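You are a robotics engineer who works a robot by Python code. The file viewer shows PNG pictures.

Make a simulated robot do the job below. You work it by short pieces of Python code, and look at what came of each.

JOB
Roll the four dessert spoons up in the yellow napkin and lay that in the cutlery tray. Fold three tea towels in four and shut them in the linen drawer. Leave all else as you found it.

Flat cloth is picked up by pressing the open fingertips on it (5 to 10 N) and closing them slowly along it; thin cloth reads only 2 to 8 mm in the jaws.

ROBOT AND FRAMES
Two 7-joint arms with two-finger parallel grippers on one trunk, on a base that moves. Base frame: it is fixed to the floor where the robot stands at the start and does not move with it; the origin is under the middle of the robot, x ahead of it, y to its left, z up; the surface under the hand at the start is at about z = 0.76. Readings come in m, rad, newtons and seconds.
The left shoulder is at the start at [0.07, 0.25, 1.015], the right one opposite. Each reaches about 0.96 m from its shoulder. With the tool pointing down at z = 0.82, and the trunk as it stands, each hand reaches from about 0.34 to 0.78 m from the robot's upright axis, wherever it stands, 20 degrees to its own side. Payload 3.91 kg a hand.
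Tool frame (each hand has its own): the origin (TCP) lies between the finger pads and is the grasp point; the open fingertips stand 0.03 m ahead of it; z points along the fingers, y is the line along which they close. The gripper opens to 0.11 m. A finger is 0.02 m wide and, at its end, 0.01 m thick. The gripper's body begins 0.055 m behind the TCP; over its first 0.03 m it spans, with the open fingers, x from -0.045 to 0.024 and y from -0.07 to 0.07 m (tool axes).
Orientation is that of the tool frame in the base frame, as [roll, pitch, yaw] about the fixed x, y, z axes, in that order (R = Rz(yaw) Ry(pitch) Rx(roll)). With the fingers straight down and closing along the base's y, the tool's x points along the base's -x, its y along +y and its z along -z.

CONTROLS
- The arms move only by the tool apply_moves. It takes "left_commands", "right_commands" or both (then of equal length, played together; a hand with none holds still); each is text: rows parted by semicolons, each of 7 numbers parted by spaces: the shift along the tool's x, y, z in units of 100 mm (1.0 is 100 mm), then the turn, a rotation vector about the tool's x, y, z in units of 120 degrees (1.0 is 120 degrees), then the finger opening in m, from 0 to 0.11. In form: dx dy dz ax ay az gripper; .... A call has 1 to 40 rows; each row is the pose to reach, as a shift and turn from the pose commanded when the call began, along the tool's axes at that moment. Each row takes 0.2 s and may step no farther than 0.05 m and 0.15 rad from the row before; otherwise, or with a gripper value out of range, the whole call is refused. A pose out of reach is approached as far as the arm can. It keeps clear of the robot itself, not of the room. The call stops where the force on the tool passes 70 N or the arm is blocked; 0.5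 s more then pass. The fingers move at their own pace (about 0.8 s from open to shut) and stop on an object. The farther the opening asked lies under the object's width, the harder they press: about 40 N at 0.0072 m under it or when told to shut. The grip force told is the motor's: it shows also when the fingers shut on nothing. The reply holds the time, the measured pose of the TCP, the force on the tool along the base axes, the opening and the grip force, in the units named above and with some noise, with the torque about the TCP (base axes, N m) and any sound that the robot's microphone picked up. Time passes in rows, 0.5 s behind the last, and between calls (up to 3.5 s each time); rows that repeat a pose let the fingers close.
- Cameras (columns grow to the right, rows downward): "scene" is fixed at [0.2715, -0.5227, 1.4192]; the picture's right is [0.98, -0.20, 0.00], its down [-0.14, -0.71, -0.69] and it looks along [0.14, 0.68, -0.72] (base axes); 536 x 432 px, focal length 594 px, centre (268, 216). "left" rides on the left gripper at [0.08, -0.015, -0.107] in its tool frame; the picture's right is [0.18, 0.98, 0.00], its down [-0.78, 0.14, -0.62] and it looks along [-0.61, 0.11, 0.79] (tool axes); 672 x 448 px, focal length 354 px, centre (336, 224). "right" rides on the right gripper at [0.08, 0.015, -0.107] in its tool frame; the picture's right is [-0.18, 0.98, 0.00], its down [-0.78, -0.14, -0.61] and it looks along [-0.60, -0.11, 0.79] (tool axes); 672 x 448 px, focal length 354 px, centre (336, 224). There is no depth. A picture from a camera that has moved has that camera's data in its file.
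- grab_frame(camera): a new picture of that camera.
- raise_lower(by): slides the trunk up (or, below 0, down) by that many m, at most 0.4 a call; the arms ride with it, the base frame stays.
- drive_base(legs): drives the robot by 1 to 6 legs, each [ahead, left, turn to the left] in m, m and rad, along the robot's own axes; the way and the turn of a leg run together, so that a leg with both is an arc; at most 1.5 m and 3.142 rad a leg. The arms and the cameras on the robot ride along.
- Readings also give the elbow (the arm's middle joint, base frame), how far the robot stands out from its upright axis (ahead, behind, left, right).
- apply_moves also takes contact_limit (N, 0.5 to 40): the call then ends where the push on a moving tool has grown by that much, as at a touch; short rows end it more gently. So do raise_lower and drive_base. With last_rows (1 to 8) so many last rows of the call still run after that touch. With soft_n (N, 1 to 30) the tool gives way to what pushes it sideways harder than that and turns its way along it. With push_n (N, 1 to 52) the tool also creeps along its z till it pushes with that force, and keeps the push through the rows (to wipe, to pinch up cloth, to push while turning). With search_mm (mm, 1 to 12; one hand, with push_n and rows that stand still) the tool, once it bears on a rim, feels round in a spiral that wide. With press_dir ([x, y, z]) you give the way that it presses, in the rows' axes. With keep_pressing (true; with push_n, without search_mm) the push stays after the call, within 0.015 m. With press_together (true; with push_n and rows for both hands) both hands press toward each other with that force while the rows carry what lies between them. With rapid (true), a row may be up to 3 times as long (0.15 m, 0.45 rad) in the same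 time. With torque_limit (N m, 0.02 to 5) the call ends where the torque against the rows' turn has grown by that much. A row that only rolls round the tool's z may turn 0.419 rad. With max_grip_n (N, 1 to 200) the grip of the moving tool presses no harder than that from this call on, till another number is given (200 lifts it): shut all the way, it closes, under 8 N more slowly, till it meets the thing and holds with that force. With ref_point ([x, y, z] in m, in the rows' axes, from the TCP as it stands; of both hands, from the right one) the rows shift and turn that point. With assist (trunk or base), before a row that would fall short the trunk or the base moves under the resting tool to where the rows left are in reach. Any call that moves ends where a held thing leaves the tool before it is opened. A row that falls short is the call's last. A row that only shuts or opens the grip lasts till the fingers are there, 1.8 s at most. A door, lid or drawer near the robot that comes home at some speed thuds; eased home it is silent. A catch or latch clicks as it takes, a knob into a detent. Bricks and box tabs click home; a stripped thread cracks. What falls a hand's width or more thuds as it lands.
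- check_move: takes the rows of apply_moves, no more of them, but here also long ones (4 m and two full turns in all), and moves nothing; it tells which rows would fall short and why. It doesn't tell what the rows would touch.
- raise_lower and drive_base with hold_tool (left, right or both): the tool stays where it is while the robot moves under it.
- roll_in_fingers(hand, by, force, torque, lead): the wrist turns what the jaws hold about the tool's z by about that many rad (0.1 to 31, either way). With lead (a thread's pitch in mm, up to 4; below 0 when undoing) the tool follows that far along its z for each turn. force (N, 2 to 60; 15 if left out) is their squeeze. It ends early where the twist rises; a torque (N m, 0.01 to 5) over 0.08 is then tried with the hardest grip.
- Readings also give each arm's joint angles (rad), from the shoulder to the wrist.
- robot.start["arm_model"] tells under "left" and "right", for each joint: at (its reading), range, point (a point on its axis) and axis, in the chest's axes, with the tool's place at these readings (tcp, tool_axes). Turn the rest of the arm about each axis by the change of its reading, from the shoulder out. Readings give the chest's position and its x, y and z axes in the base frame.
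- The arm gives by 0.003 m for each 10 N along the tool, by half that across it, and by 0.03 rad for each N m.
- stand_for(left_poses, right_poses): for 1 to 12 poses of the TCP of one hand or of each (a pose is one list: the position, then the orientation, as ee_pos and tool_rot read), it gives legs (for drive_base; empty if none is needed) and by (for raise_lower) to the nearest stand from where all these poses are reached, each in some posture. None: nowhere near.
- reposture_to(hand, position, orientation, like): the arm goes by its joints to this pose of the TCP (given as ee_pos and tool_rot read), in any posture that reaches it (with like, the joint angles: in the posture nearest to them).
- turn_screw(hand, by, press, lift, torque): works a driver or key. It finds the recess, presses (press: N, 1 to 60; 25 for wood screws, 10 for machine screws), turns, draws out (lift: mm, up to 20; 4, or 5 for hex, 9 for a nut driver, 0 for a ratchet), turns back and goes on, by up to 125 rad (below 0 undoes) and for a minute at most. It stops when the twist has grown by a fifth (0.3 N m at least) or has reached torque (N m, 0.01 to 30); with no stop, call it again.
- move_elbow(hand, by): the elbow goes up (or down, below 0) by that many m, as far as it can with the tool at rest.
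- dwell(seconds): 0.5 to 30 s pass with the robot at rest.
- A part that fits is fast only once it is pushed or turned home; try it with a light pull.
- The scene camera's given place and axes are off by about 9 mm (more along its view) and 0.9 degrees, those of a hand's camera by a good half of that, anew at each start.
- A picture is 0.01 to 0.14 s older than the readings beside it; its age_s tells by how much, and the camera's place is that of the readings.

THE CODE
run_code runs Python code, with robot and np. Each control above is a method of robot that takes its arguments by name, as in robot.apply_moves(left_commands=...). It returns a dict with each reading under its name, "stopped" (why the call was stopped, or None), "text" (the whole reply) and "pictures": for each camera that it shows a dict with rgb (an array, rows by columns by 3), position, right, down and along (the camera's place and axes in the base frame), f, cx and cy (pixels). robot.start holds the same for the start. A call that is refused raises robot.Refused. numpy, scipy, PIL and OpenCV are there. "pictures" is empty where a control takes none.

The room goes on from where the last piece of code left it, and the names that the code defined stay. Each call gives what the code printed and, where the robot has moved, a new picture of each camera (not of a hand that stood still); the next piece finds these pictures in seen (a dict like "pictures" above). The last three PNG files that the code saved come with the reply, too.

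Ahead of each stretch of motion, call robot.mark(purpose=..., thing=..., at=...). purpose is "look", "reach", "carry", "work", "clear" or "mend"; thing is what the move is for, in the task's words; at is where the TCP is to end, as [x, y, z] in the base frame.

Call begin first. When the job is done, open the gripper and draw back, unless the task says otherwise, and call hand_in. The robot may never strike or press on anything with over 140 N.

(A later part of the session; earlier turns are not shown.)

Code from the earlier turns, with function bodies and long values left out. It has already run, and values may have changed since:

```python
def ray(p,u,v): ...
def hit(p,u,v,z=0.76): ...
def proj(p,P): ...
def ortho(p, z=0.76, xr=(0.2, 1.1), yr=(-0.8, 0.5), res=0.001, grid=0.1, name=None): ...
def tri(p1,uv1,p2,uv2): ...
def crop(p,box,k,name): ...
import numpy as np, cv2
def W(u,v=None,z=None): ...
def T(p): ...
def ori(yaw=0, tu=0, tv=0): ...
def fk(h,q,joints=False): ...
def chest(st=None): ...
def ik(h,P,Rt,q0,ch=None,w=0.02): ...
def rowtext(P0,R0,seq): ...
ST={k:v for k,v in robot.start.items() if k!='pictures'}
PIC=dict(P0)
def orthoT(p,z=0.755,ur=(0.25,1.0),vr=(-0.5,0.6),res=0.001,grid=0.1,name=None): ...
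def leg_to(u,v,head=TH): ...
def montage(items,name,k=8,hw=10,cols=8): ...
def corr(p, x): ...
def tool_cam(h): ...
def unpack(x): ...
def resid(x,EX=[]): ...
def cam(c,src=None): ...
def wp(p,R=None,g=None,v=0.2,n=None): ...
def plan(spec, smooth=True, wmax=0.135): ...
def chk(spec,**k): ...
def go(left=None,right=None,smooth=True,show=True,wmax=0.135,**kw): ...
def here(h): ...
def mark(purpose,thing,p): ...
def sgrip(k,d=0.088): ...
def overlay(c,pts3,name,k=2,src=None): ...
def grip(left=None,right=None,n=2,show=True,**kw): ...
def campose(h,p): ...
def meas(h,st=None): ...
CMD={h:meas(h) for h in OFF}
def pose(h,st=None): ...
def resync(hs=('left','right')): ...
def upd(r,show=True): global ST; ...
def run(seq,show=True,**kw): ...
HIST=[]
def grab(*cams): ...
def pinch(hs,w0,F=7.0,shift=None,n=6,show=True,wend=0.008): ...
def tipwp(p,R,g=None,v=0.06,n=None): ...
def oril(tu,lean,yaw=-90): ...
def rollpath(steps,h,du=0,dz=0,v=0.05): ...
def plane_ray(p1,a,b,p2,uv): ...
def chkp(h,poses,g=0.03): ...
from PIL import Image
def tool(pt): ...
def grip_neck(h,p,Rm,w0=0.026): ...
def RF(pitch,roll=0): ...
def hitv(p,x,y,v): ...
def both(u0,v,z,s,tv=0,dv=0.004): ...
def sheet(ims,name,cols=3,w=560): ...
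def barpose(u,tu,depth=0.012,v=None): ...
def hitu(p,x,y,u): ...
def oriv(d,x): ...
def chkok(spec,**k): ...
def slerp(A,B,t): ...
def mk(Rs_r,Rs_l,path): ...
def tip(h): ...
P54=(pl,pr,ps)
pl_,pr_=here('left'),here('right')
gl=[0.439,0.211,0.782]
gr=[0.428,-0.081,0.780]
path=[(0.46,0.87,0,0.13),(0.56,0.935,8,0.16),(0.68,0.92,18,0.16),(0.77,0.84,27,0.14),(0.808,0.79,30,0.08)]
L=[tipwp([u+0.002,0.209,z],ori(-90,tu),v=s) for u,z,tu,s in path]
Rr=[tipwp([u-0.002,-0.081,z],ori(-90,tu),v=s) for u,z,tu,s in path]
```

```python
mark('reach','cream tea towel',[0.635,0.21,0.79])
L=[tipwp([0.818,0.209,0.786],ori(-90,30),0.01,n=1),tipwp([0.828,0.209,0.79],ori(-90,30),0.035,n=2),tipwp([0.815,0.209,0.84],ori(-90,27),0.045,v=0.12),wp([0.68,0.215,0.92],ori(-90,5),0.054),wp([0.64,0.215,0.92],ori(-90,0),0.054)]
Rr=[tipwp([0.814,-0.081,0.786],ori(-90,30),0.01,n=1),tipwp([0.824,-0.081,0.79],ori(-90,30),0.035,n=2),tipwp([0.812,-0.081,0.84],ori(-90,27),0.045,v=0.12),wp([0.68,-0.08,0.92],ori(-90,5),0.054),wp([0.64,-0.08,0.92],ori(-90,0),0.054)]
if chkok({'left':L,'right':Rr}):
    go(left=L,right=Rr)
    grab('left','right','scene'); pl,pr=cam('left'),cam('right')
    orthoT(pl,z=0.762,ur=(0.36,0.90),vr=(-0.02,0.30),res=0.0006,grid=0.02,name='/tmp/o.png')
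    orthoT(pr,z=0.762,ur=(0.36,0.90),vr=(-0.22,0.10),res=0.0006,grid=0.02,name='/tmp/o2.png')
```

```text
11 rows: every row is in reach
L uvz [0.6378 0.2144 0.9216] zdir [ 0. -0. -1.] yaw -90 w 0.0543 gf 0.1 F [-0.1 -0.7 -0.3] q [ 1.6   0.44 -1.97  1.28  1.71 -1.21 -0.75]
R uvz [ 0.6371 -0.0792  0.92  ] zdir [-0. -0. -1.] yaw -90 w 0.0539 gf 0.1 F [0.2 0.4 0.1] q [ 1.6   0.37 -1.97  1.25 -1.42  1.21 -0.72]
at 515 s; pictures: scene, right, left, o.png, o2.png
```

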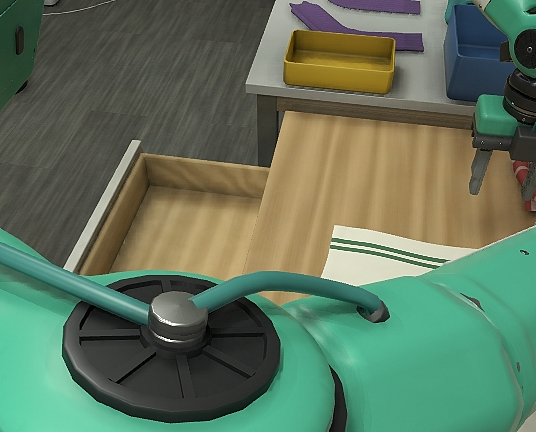

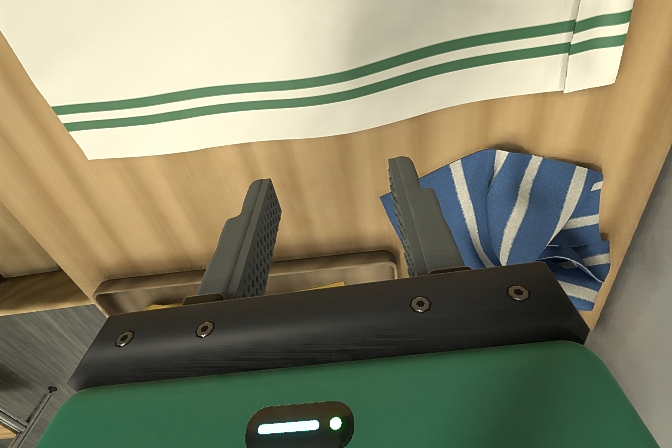

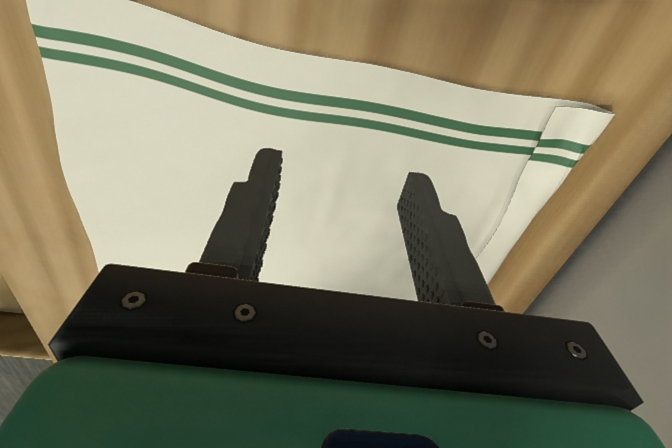

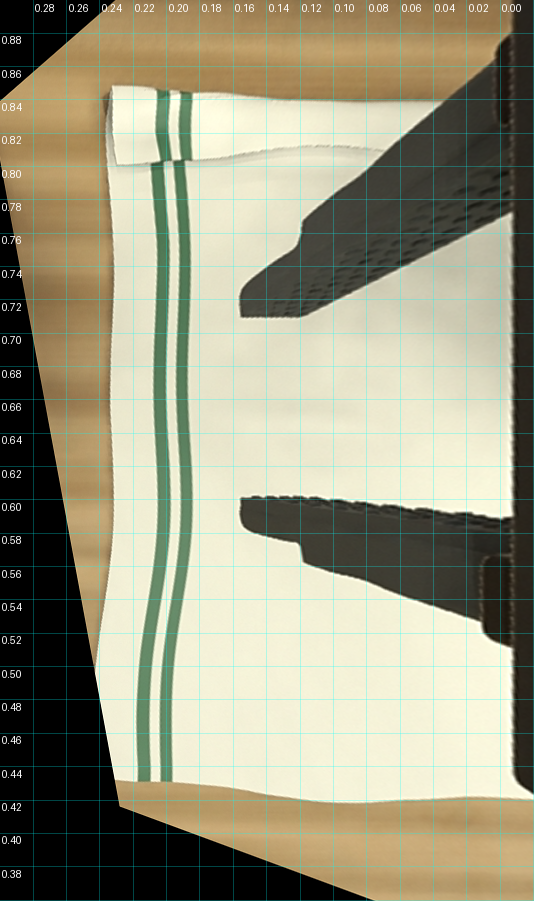

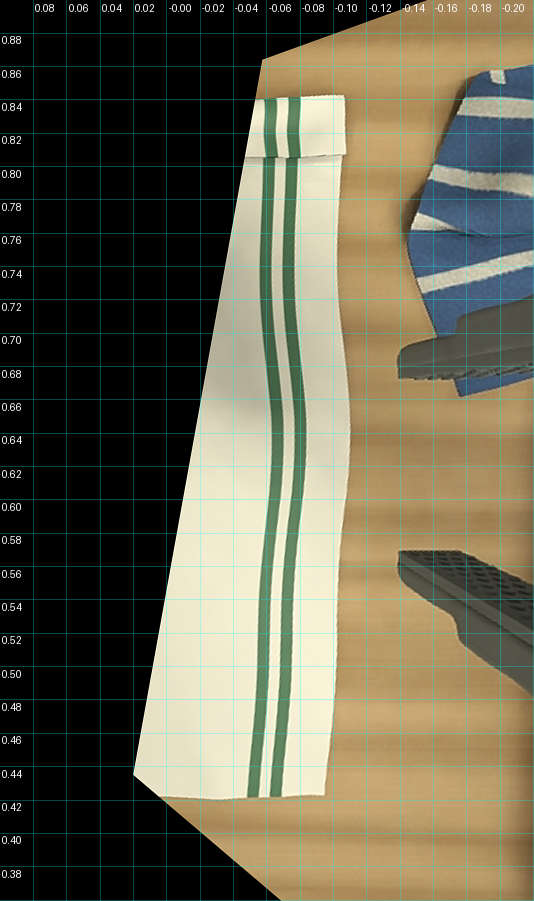

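```python
pL=[0.660,0.217,0.7935]; pR=[0.650,-0.094,0.7935]
go(left=[wp([pL[0],pL[1],0.815],ori(-90),0.054,v=0.18),wp(pL,ori(-90),0.054,v=0.06)],right=[wp([pR[0],pR[1],0.815],ori(-90),0.054,v=0.18),wp(pR,ori(-90),0.054,v=0.06)],show=False)
pinch(['left','right'],0.054,F=7,n=5)
ok=ST['left_grip_width']>0.001 and ST['right_grip_width']>0.001
if ok:
    mark('work','cream tea towel',[0.39,0.21,0.80])
    a,b=here('left'),here('right')
    go(left=[wp([a[0],a[1]-0.002,0.83],ori(-90),v=0.1),wp([0.655,a[1]-0.003,1.025],ori(-90),v=0.16)],right=[wp([b[0],b[1]+0.002,0.83],ori(-90),v=0.1),wp([0.655,b[1]+0.003,1.025],ori(-90),v=0.16)],max_grip_n=30)
grab('left','right','scene')
```

```text
L uvz [0.6587 0.2169 0.7906] zdir [ 0. -0. -1.] yaw -90 w 0.0026 gf 39.5 F [-1.1 -0.4  7.5] q [ 1.38  0.32 -1.97  0.98  1.68 -1.08 -0.9 ]
R uvz [ 0.65   -0.0937  0.7912] zdir [ 0.  0. -1.] yaw -90 w 0.0025 gf 29.8 F [-0.1  0.9  6.7] q [ 1.39  0.29 -1.99  1.01 -1.47  1.08 -0.83]
L uvz [0.656  0.2148 1.0244] zdir [-0. -0. -1.] yaw -90 w 0.0026 gf 39.8 F [ 1.5 -0.3 -0.1] q [ 1.72  0.44 -1.89  1.25  1.78 -1.38 -0.8 ]
R uvz [ 0.6555 -0.0896  1.0241] zdir [-0.01 -0.   -1.  ] yaw -90 w 0.0025 gf 30.3 F [0.2 0.3 0.4] q [ 1.72  0.39 -1.89  1.23 -1.34  1.38 -0.78]
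at 524 s; pictures: scene, right, left
```

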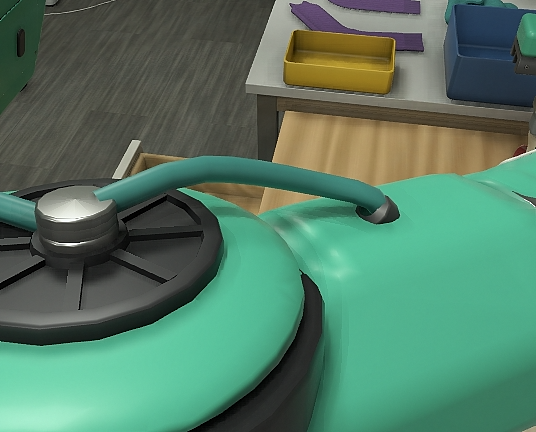

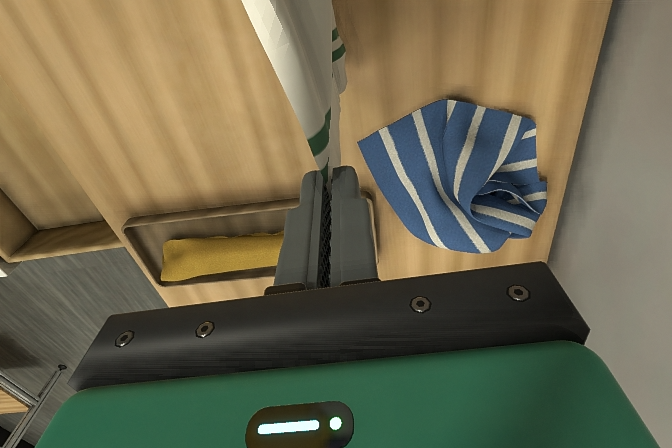

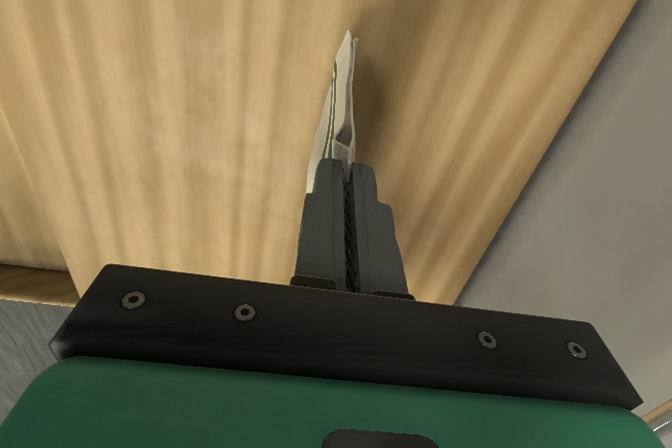

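```python
print('elbow',T(np.array(ST['right_elbow'])))
vl,vr=tip('left')[1],tip('right')[1]
def laypath(path,vl,vr,yl=-90,yr=-90,lean=0):
    return [tipwp([u,vl,z],ori(yl,tu,-lean),v=s) for u,z,tu,s in path],[tipwp([u,vr,z],ori(yr,tu,lean),v=s) for u,z,tu,s in path]
L,Rr=laypath([(0.635,0.965,2,0.10),(0.55,0.897,14,0.15),(0.45,0.803,28,0.15),(0.41,0.772,35,0.07)],vl,vr)
if chkok({'left':L,'right':Rr}):
    go(left=L,right=Rr)
    grab('left','right','scene')
```

```text
elbow [ 0.3816 -0.3342  1.2858]
15 rows: every row is in reach
L uvz [0.3943 0.2151 0.7956] zdir [ 0.57  0.   -0.82] yaw -90 w 0.0026 gf 40.1 F [-0.8  0.   0.5] q [ 1.31  0.66 -2.21  2.15  0.26 -1.26  0.42]
R uvz [ 0.392  -0.0886  0.7977] zdir [ 0.57 -0.   -0.82] yaw -90 w 0.0025 gf 29.7 F [-0.9 -0.4 -0.2] q [ 1.34  0.56 -2.23  2.14 -2.85  1.3   0.49]
at 529 s; pictures: scene, right, left
```

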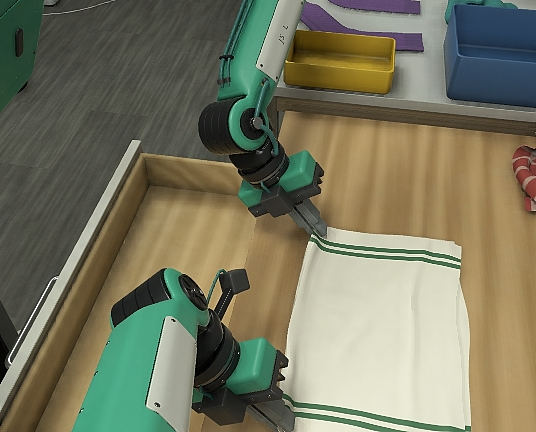

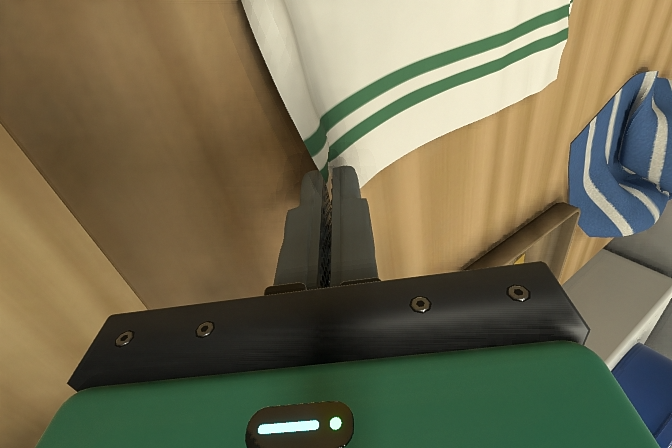

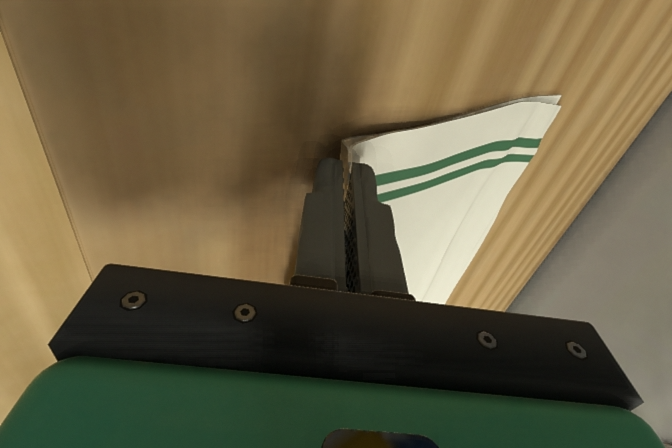

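```python
Rt=ori(-90,35)
mark('clear','cream tea towel',[0.38,0.21,0.85])
L=[tipwp([0.408,vl,0.776],Rt,0.010,n=1),tipwp([0.398,vl,0.783],Rt,0.026,n=2),tipwp([0.375,vl,0.82],ori(-90,30),0.034,v=0.12),wp([0.385,0.14,0.89],ori(-45,10),0.045),wp([0.39,0.07,0.89],ori(0,0),0.054)]
Rr=[tipwp([0.408,vr,0.776],Rt,0.010,n=1),tipwp([0.398,vr,0.783],Rt,0.026,n=2),tipwp([0.375,vr,0.82],ori(-90,30),0.034,v=0.12),wp([0.54,-0.06,0.89],ori(-135,10),0.045),wp([0.61,0.055,0.89],ori(-180,0),0.054)]
if chkok({'left':L,'right':Rr}):
    go(left=L,right=Rr,max_grip_n=200)
    grab('left','right','scene'); pl,pr,ps=cam('left'),cam('right'),cam('scene')
    orthoT(pl,z=0.763,ur=(0.34,0.68),vr=(-0.16,0.28),res=0.0005,grid=0.02,name='/tmp/o.png')
    orthoT(pr,z=0.763,ur=(0.34,0.68),vr=(-0.16,0.28),res=0.0005,grid=0.02,name='/tmp/o2.png')
```

```text
18 rows: every row is in reach
L uvz [0.3911 0.0711 0.8904] zdir [-0.  0. -1.] yaw -0 w 0.0544 gf 0.1 F [-0.1  0.6  0.1] q [ 1.22  0.41 -1.61  1.95  1.2  -1.53  1.55]
R uvz [0.6086 0.0535 0.8889] zdir [-0.  0. -1.] yaw -180 w 0.0564 gf 0.0 F [-0.4  0.3  0.8] q [ 1.39  0.16 -1.69  1.16 -1.68  1.36  1.02]
at 534 s; pictures: scene, right, left, o.png, o2.png
```

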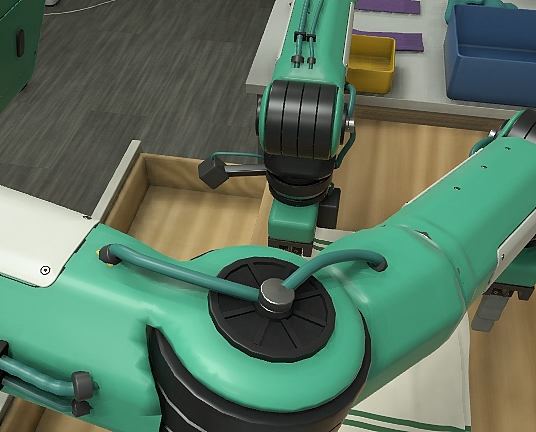

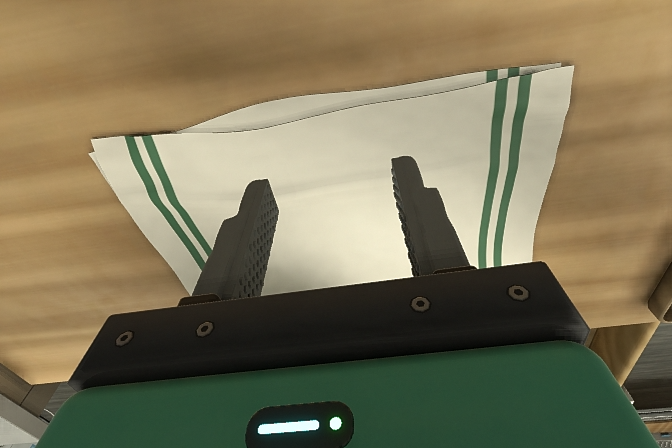

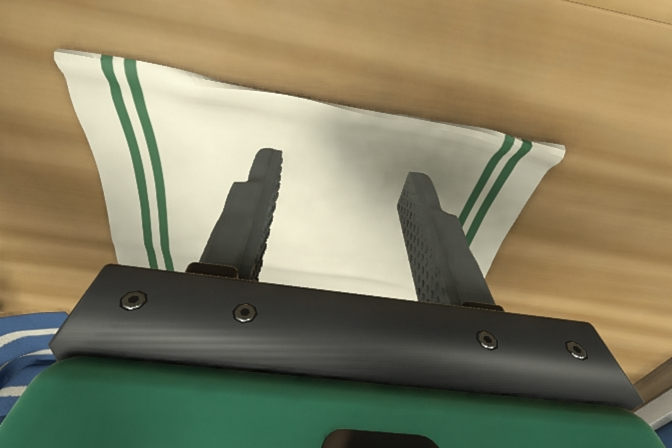

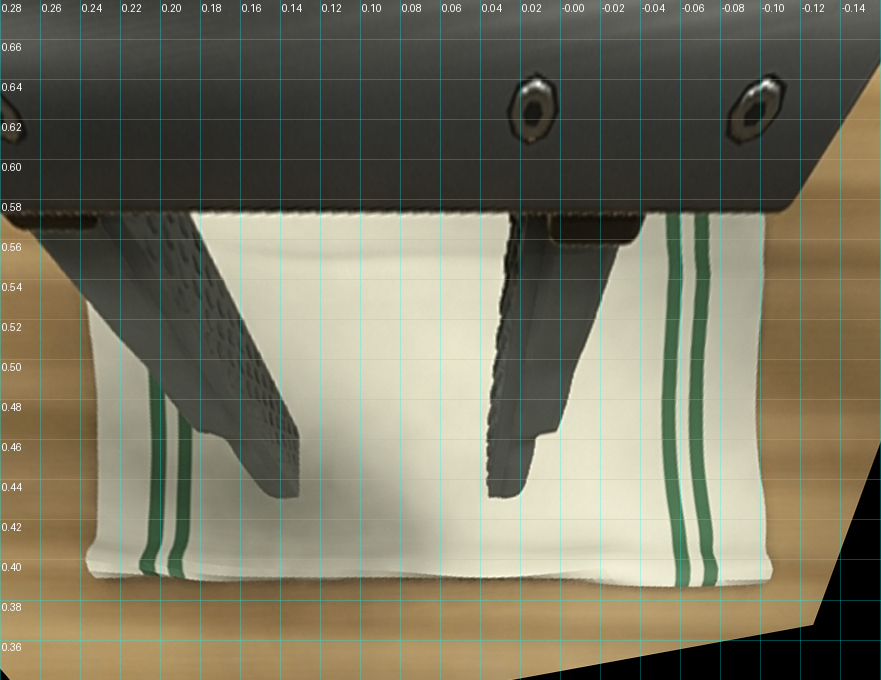

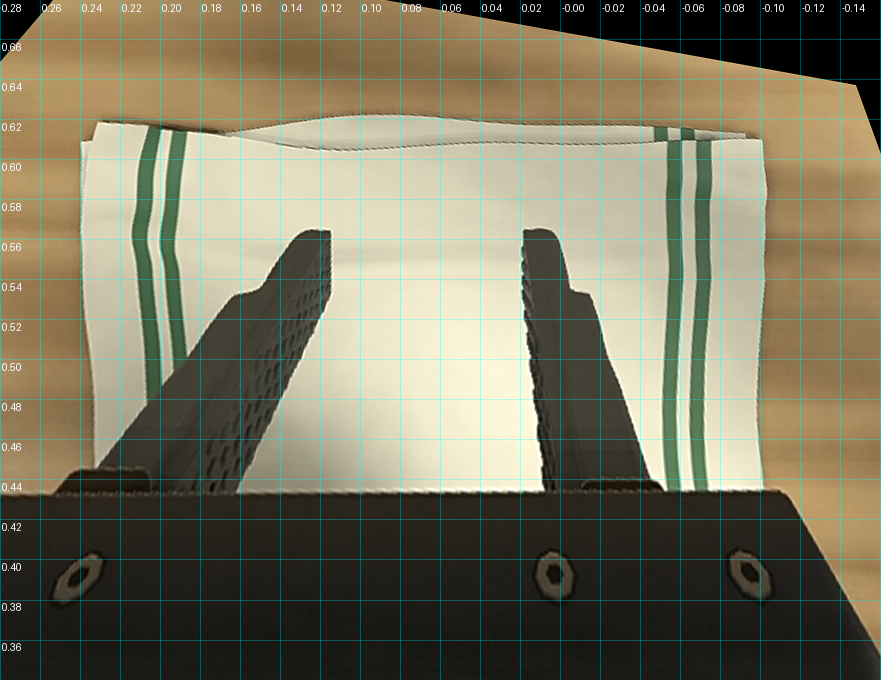

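```python
idx=[i for i,h in enumerate(HIST) if 'right' in h and np.linalg.norm(T(np.array(h['right']['position']))-[0.447,0.0065,0.978])<0.03]
print(idx,len(HIST))
pA=cam('right',HIST[idx[-1]])
idx2=[i for i,h in enumerate(HIST) if 'right' in h and np.linalg.norm(T(np.array(h['right']['position']))-[0.67,-0.01,1.131])<0.03]
pB=cam('right',HIST[idx2[-1]]); print(idx2)
idx3=[i for i,h in enumerate(HIST) if 'right' in h and np.linalg.norm(T(np.array(h['right']['position']))-[0.465,-0.181,0.954])<0.04]; print(idx3)
a=Image.fromarray(pA['rgb']).crop((0,200,240,400)).resize((720,600)); b=Image.fromarray(pB['rgb']).crop((0,160,240,360)).resize((720,600))
c=Image.fromarray(P54[2]['rgb']).crop((100,120,340,320)).resize((720,600))
ps0=cam('scene',HIST[idx2[-1]-6]); 
sheet([a,b],'/tmp/a.png',cols=2,w=720)
for i in range(len(HIST)-1,0,-1):
    if 'scene' in HIST[i] and HIST[i]['scene']['rgb'][150,135].mean()>120 and HIST[i]['scene']['rgb'][330,30,1]<140: print('scene',i); ps0=cam('scene',HIST[i]); break
crop(ps0,(100,120,300,260),5,'/tmp/b.png')
```

```text
[105] 111
[108]
[]
scene 108
at 534 s; pictures: a.png, b.png
```

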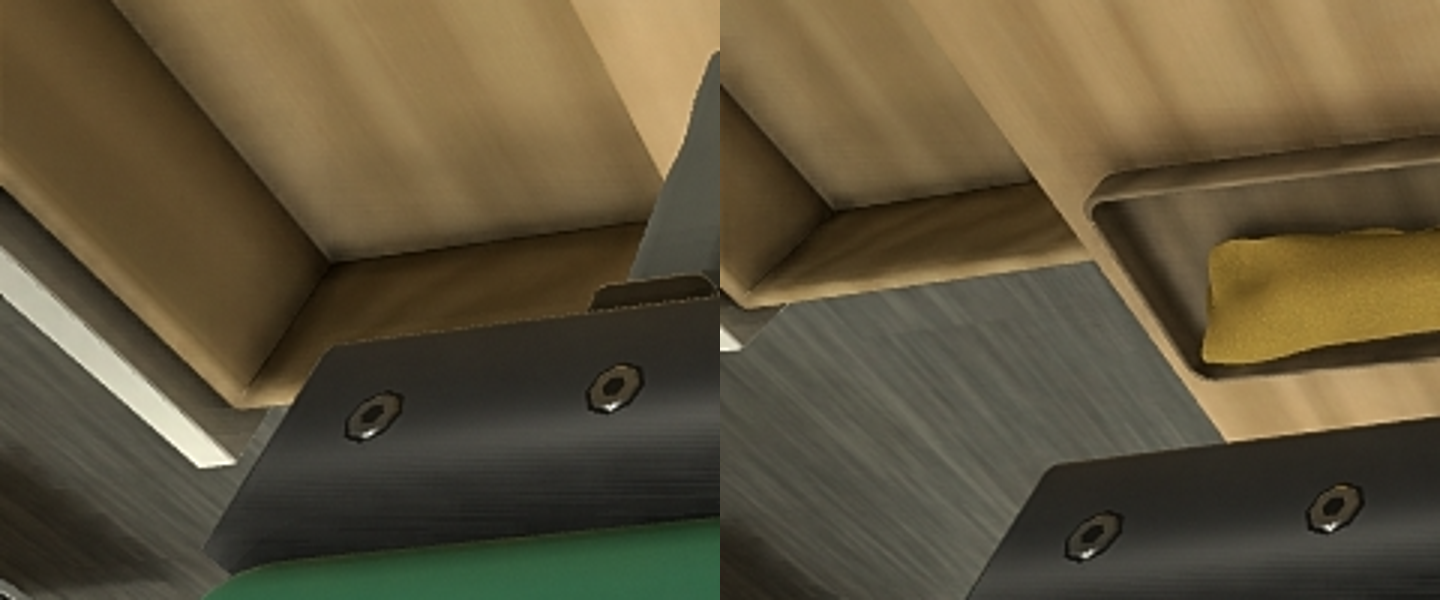

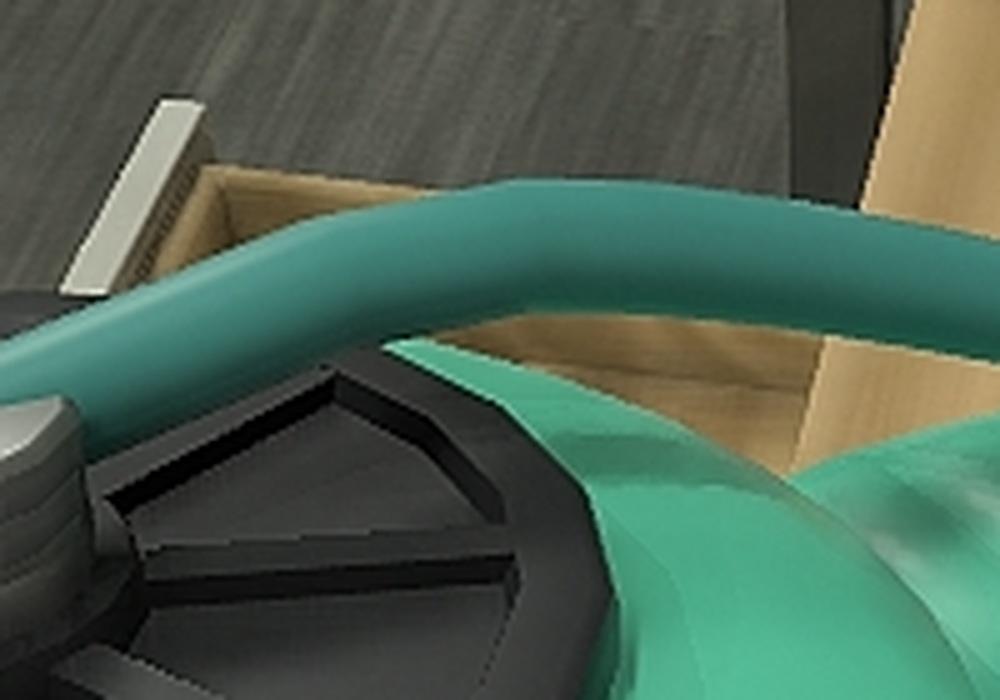

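```python
import inspect
grab('scene','left','right')
from PIL import Image
for c in ['scene','left','right']:
    Image.fromarray(PIC[c]['rgb']).save(f'/tmp/now_{c}.png')
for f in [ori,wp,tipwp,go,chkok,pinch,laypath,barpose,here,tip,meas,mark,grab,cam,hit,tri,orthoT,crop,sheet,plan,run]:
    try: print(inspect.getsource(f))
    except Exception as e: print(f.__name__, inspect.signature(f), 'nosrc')
print(len(HIST))
```

```text
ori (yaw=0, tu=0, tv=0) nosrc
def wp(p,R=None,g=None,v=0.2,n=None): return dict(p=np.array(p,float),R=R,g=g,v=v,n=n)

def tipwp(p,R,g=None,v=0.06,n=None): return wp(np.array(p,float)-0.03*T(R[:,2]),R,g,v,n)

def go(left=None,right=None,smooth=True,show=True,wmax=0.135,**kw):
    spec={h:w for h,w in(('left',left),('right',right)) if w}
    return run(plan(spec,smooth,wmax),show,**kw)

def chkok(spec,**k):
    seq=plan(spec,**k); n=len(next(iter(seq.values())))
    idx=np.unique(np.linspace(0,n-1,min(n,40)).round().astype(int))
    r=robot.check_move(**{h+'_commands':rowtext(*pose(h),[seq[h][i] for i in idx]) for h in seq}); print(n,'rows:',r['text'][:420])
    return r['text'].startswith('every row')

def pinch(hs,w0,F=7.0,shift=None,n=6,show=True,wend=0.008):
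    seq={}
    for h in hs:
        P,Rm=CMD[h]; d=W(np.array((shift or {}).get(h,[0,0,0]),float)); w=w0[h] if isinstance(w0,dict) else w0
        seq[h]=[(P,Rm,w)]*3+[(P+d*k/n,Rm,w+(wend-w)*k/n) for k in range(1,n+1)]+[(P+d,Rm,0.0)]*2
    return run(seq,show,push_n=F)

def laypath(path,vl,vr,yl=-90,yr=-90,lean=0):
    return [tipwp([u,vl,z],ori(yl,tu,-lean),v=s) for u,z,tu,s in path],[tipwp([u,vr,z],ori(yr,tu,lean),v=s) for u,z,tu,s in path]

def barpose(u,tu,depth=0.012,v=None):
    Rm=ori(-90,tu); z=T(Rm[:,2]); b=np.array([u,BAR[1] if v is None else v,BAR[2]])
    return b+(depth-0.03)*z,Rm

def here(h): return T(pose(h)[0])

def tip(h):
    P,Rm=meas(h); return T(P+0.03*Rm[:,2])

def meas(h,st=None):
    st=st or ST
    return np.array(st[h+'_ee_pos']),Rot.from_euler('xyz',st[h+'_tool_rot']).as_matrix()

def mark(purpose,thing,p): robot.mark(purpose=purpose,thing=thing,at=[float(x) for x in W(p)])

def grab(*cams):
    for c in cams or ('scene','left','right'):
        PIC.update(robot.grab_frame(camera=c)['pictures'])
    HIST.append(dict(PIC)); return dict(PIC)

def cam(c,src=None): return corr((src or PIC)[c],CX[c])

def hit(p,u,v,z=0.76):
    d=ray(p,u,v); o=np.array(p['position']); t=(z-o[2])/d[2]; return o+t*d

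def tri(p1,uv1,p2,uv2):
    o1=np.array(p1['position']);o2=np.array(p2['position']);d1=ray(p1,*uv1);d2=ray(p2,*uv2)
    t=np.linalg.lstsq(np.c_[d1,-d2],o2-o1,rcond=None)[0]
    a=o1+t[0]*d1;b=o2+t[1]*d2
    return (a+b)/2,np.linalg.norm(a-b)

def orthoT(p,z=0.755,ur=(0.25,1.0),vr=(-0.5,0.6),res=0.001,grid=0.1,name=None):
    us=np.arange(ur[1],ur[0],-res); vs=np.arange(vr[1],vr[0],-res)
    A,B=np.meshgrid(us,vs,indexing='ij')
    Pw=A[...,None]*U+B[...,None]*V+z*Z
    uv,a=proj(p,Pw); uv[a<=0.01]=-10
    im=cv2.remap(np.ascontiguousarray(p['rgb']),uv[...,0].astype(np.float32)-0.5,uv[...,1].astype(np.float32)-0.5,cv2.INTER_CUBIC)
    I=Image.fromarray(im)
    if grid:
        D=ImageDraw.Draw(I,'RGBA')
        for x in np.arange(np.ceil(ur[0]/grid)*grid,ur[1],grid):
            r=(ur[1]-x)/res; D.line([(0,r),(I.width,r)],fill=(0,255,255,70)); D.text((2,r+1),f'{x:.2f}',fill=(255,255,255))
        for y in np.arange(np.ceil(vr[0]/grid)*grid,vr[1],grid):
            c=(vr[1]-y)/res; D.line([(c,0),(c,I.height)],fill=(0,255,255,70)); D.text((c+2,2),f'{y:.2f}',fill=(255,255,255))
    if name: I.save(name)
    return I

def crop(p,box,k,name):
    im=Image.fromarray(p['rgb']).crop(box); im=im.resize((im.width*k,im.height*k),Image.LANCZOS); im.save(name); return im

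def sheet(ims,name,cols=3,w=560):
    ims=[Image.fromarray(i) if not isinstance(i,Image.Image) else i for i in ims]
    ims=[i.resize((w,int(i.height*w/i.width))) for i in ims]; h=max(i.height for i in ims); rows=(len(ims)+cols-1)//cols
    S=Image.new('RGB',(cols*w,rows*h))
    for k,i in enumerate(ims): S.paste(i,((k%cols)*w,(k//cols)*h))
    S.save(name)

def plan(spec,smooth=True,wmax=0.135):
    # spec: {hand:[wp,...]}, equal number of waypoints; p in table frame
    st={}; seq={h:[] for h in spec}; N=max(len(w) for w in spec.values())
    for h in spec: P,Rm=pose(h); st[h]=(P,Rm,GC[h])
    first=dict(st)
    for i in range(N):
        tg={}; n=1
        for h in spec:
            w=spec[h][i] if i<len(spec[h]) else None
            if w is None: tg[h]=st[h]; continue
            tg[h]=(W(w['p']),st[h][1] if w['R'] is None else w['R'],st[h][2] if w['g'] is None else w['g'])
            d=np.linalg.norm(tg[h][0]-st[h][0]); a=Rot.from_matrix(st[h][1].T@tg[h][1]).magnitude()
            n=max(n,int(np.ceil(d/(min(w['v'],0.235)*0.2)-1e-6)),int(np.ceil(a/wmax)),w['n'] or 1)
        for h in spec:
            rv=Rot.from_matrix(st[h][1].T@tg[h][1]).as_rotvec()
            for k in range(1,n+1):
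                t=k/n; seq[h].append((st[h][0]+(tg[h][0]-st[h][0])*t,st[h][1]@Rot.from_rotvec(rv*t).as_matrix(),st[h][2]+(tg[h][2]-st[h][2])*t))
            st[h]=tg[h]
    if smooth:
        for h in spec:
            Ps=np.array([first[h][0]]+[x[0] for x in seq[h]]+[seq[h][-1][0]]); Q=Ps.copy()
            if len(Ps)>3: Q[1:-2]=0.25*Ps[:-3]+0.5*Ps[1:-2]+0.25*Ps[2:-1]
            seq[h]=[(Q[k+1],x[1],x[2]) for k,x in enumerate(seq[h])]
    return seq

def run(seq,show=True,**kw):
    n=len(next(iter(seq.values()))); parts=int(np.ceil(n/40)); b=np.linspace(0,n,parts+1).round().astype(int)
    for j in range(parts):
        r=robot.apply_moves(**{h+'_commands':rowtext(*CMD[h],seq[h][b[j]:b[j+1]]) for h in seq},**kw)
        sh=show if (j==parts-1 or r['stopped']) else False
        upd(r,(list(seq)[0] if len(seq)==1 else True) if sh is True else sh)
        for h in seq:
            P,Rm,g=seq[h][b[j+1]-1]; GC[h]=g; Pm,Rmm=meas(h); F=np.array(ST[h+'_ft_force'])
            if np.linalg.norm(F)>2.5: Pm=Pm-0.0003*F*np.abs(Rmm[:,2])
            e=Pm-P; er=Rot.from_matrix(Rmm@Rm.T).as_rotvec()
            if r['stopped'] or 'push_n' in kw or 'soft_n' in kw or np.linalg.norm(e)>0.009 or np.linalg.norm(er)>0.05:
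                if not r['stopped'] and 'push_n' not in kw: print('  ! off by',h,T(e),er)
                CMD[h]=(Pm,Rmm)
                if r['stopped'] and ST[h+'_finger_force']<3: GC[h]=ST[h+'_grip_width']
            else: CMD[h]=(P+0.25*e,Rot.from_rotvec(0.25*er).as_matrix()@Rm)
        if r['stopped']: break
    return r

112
at 534 s; pictures: now_scene.png, now_left.png, now_right.png
```

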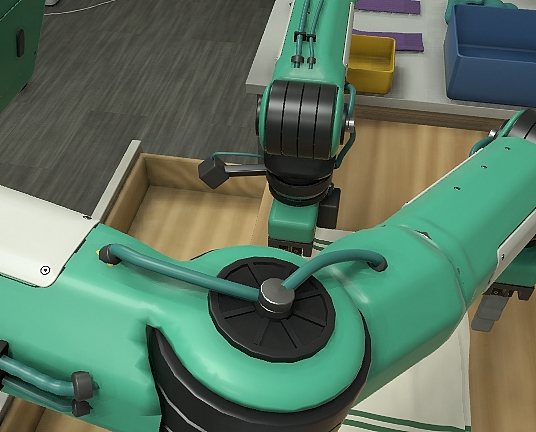

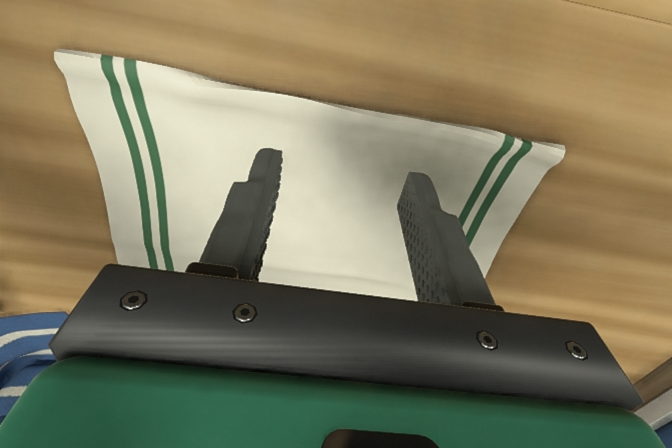

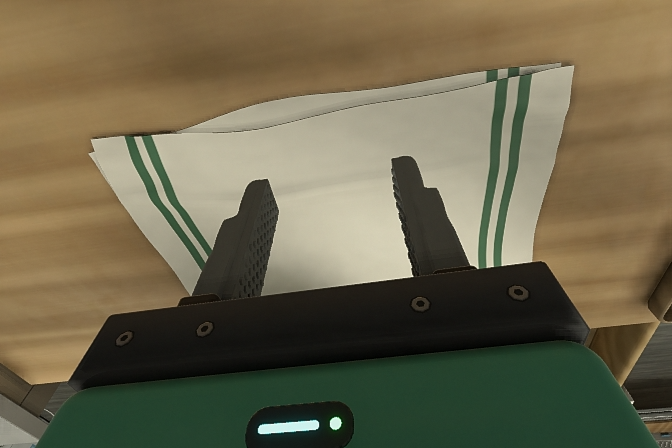

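```python
pA=cam('right',HIST[105]); pB=cam('right',HIST[108])
for a,b in [((109.7,287.3),(37.7,230.3)),((82,331),(10,259))]:
    p,e=tri(pA,a,pB,b); print(T(p),e)
ps=cam('scene')
for uv in [(146,155),(150,186),(268,165),(258,196)]:
    for z in (0.635,0.65,0.71,0.72): print(uv,z,T(hit(ps,*uv,z=z)).round(3))
ims=[HIST[i][c]['rgb'] for i in (103,104,105,106,107,108) for c in ('scene','right')]
sheet(ims,'/tmp/s.png',cols=4,w=480)
```

```text
[ 0.0636 -0.3043  0.6408] 0.0005085979792111414
[ 0.0593 -0.3101  0.7094] 0.0006666440676265888
(146, 155) 0.635 [0.027 0.496 0.635]
(146, 155) 0.65 [0.035 0.479 0.65 ]
(146, 155) 0.71 [0.067 0.412 0.71 ]
(146, 155) 0.72 [0.072 0.401 0.72 ]
(150, 186) 0.635 [0.065 0.407 0.635]
(150, 186) 0.65 [0.072 0.392 0.65 ]
(150, 186) 0.71 [0.1   0.331 0.71 ]
(150, 186) 0.72 [0.105 0.321 0.72 ]
(268, 165) 0.635 [0.281 0.508 0.635]
(268, 165) 0.65 [0.284 0.491 0.65 ]
(268, 165) 0.71 [0.296 0.423 0.71 ]
(268, 165) 0.72 [0.298 0.411 0.72 ]
(258, 196) 0.635 [0.278 0.416 0.635]
(258, 196) 0.65 [0.281 0.4   0.65 ]
(258, 196) 0.71 [0.293 0.339 0.71 ]
(258, 196) 0.72 [0.295 0.329 0.72 ]
at 534 s; pictures: s.png
```

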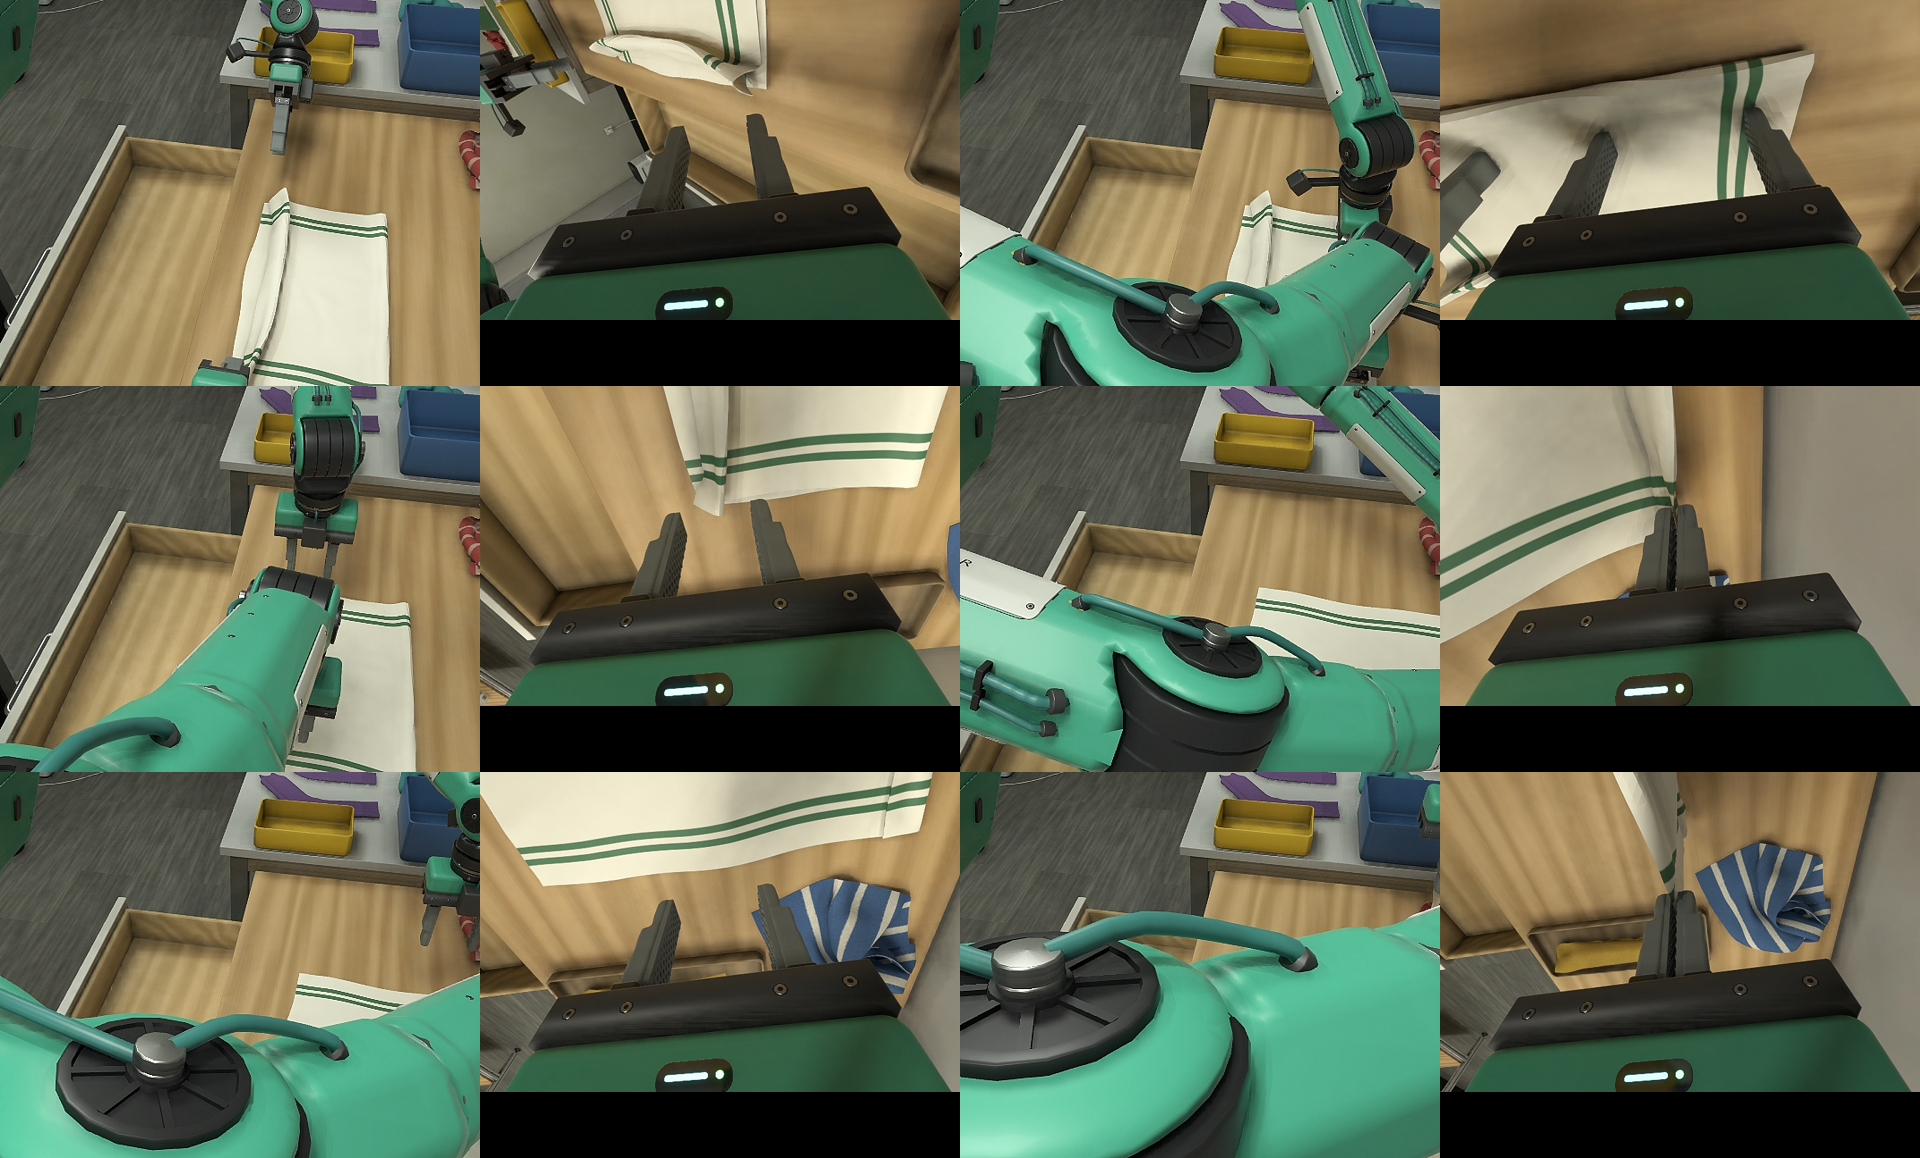

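```python
def pairwp(c,a,tu,hs,v=0.12,g=None,n=None,tipz=True):
    # c: centre of the tips; a: 0 = left near/right far, -90 = left at +v
    e=np.array([-np.cos(np.radians(a)),-np.sin(np.radians(a)),0.0])
    c=np.array(c,float)
    return tipwp(c+hs*e,ori(a,tu),g,v,n),tipwp(c-hs*e,ori(-180+a,tu),g,v,n)
def pairs(items):
    L=[];Rr=[]
    for it in items:
        l,r=pairwp(*it); L.append(l);Rr.append(r)
    return dict(left=L,right=Rr)
hs=0.092
for vc in (0.275,0.047,-0.18):
    sp=pairs([((0.5,0.067,0.93),0,0,hs),((0.45,0.067+(vc-0.067)*0.25,0.935),-30,0,hs),((0.37,0.067+(vc-0.067)*0.6,0.935),-60,0,hs),((0.28,vc,0.92),-90,0,hs),
          ((0.285,vc,0.785),-90,2,hs),((0.23,vc,0.735),-90,6,hs),((0.17,vc,0.675),-90,8,hs),((0.15,vc,0.655),-90,8,hs)])
    print(vc, sp['left'][-1]['p'], sp['right'][-1]['p']); chkok(sp)
print(ST.keys())
```

```text
0.275 [0.1458 0.367  0.6847] [0.1458 0.183  0.6847]
38 rows: right hand would fall short: row 20, 21, 22, 23, 24, 25, 26, 33, 34, 35, 36, 37, 38 (row 20: joint 6, 7 at its end (1 is at the shoulder); short by 0.01 m and 0.035 rad; another posture of the arm reaches the last pose; with assist the robot looks for a place from which the rows are in reach)
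0.047 [0.1458 0.139  0.6847] [ 0.1458 -0.045   0.6847]
36 rows: right hand would fall short: row 20, 21, 33, 34, 35, 36 (row 20: joint 6, 7 at its end (1 is at the shoulder); short by 0.019 m and 0.087 rad; another posture of the arm reaches the last pose; with assist the robot looks for a place from which the rows are in reach)
-0.18 [ 0.1458 -0.088   0.6847] [ 0.1458 -0.272   0.6847]
41 rows: right hand would fall short: row 40 (row 40: joint 5 at its end (1 is at the shoulder); short by 0.005 m and 0.0 rad; another posture of the arm reaches the last pose; with assist the robot looks for a place from which the rows are in reach)
dict_keys(['stopped', 'text', 'time_s', 'left_ee_pos', 'left_tool_rot', 'left_ft_force', 'left_ft_torque', 'left_grip_width', 'left_finger_force', 'left_joint angles', 'left_elbow', 'right_ee_pos', 'right_tool_rot', 'right_ft_force', 'right_ft_torque', 'right_grip_width', 'right_finger_force', 'right_joint angles', 'right_elbow', 'trunk travel left (down, up)', 'robot x, y, heading', 'stands out', 'chest position', 'chest axes', 'arm_model', "left joints allow a turn about the tool's z of", "right joints allow a turn about the tool's z of", 'stopped in row 5 (left hand)', 'left_mean force', 'right_mean force', 'stopped in row 6 (left hand)', 'stopped in row 7 (left hand)', 'stopped in row 10 (right hand)', 'stopped in row 12 (left hand)', 'heard', 'stopped in row 4 (left hand)', 'left hand out of reach, approached as far as the arm can', 'stopped in row 6 (right hand)', 'stopped in row 7 (right hand)', 'stopped in row 8 (left hand)'])
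at 534 s; pictures: scene
```

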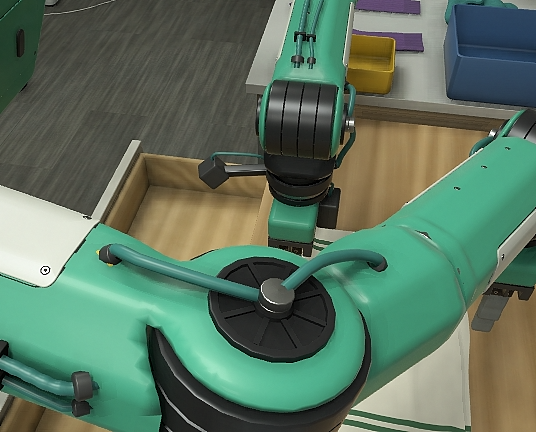

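```python
print(np.round(ST['right_joint angles'],2), np.round(ST['left_joint angles'],2))
am=robot.start['arm_model']['right']
print([ (j.get('range')) for j in am['joints']] if 'joints' in am else am)
print(ST['trunk travel left (down, up)'], ST['stands out'])
for du in (0.0,0.1,0.18):
  for vc in (0.047,-0.07,-0.18):
    sp=pairs([((0.5,0.067,0.93),0,0,hs),((0.46+du*.3,0.067+(vc-0.067)*0.25,0.935),-30,0,hs),((0.39+du*.6,0.067+(vc-0.067)*0.6,0.935),-60,0,hs),((0.28+du,vc,0.92),-90,0,hs),
          ((0.285+du,vc,0.785),-90,2,hs),((0.23+du,vc,0.735),-90,6,hs),((0.17+du,vc,0.675),-90,8,hs),((0.15+du,vc,0.655),-90,8,hs)])
    print(du,vc,end=' '); chkok(sp)
```

```text
[ 1.39  0.16 -1.69  1.16 -1.68  1.36  1.02] [ 1.22  0.41 -1.61  1.95  1.2  -1.53  1.55]
{'at': [1.15035, 1.22191, -0.72937, 2.20016, -1.42105, 2.00905, -2.19021], 'range': [[-1.15192, 2.96706], [-0.40143, 2.56563], [-2.56563, 2.56563], [0.03491, 2.51327], [-2.86234, 2.86234], [-2.00713, 2.00713], [-3.00197, 3.00197]], 'point': [[0.0663, -0.1732, 0.0008], [0.0663, -0.2488, 0.0009], [0.1038, -0.3616, -0.0156], [0.2088, -0.6202, -0.0455], [0.2861, -0.5454, 0.0079], [0.4177, -0.3597, 0.1152], [0.4181, -0.3598, 0.0602]], 'axis': [[0.0, -1.0, 0.0012], [-0.4049, -0.0011, -0.9144], [0.3125, -0.9399, -0.1373], [-0.3709, -0.2538, 0.8933], [0.523, 0.7378, 0.4267], [-0.8141, 0.5807, -0.0061], [0.0064, -0.0014, -1.0]], 'slides': [False, False, False, False, False, False, False], 'tcp': [0.4189, -0.36, -0.0748], 'tool_axes': [[-1.0, 0.0002, -0.0064], [0.0002, 1.0, -0.0014], [0.0064, -0.0014, -1.0]]}
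[-0.67, 0.27] [0.778, 0.29, 0.454, 0.371]
0.0 0.047 36 rows: right hand would fall short: row 19, 20, 21, 33, 34, 35, 36 (row 19: joint 6, 7 at its end (1 is at the shoulder); short by 0.004 m and 0.017 rad; another posture of the arm reaches the last pose; with assist the robot looks for a place from which the rows are in reach)
0.0 -0.07 38 rows: right hand would fall short: row 36, 37, 38 (row 36: joint 5, 7 at its end (1 is at the shoulder); short by 0.011 m and 0.017 rad; another posture of the arm reaches the last pose; with assist the robot looks for a place from which the rows are in reach)
0.0 -0.18 41 rows: right hand would fall short: row 40 (row 40: joint 5 at its end (1 is at the shoulder); short by 0.005 m and 0.0 rad; another posture of the arm reaches the last pose; with assist the robot looks for a place from which the rows are in reach)
0.1 0.047 33 rows: every row is in reach
0.1 -0.07 35 rows: every row is in reach
0.1 -0.18 38 rows: every row is in reach
0.18 0.047 32 rows: every row is in reach
0.18 -0.07 33 rows: every row is in reach
0.18 -0.18 37 rows: every row is in reach
at 534 s; pictures: scene
```

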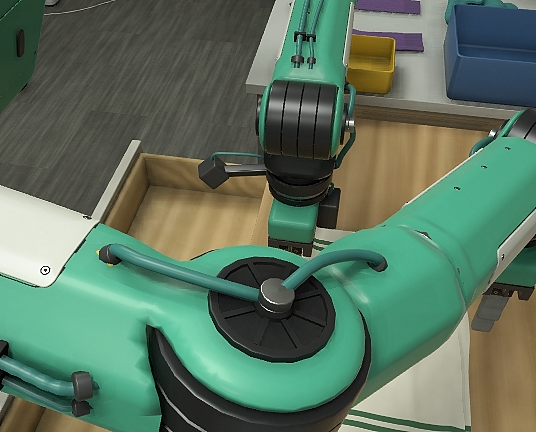

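```python
mark('reach','cream tea towel',[0.408,0.0665,0.79])
r=go(left=[wp([0.408,0.0665,0.82],ori(0),0.06,0.12),wp([0.408,0.0665,0.7965],ori(0),0.06,0.05)],
     right=[wp([0.592,0.068,0.82],ori(-180),0.06,0.12),wp([0.592,0.068,0.7965],ori(-180),0.06,0.05)],show=False)
print(here('left'),here('right'),ST['left_ft_force'],ST['right_ft_force'])
mark('work','cream tea towel',[0.408,0.0665,0.79])
r=pinch(['left','right'],0.06,F=8,n=7)
print(ST['left_grip_width'],ST['right_grip_width'],ST['left_finger_force'],ST['right_finger_force'],here('left'),here('right'))
```

```text
[0.408  0.0667 0.7965] [0.5918 0.0676 0.7963] [0.7, 0.0, -0.5] [-0.2, -0.4, -0.5]
L uvz [0.4083 0.0659 0.792 ] zdir [ 0. -0. -1.] yaw -0 w 0.0074 gf 7.2 F [ 0.4 -0.8  8.2] q [ 1.11  0.37 -1.69  1.76  1.08 -1.38  1.46]
R uvz [0.5918 0.0681 0.7926] zdir [ 0.01  0.   -1.  ] yaw 180 w 0.0086 gf 10.9 F [ 0.7 -1.3  7.3] q [ 1.26  0.09 -1.77  1.05 -1.74  1.23  1.02]
0.0074 0.0086 7.2 10.9 [0.4083 0.0659 0.7895] [0.5918 0.0681 0.7904]
at 545 s; pictures: scene, right, left
```

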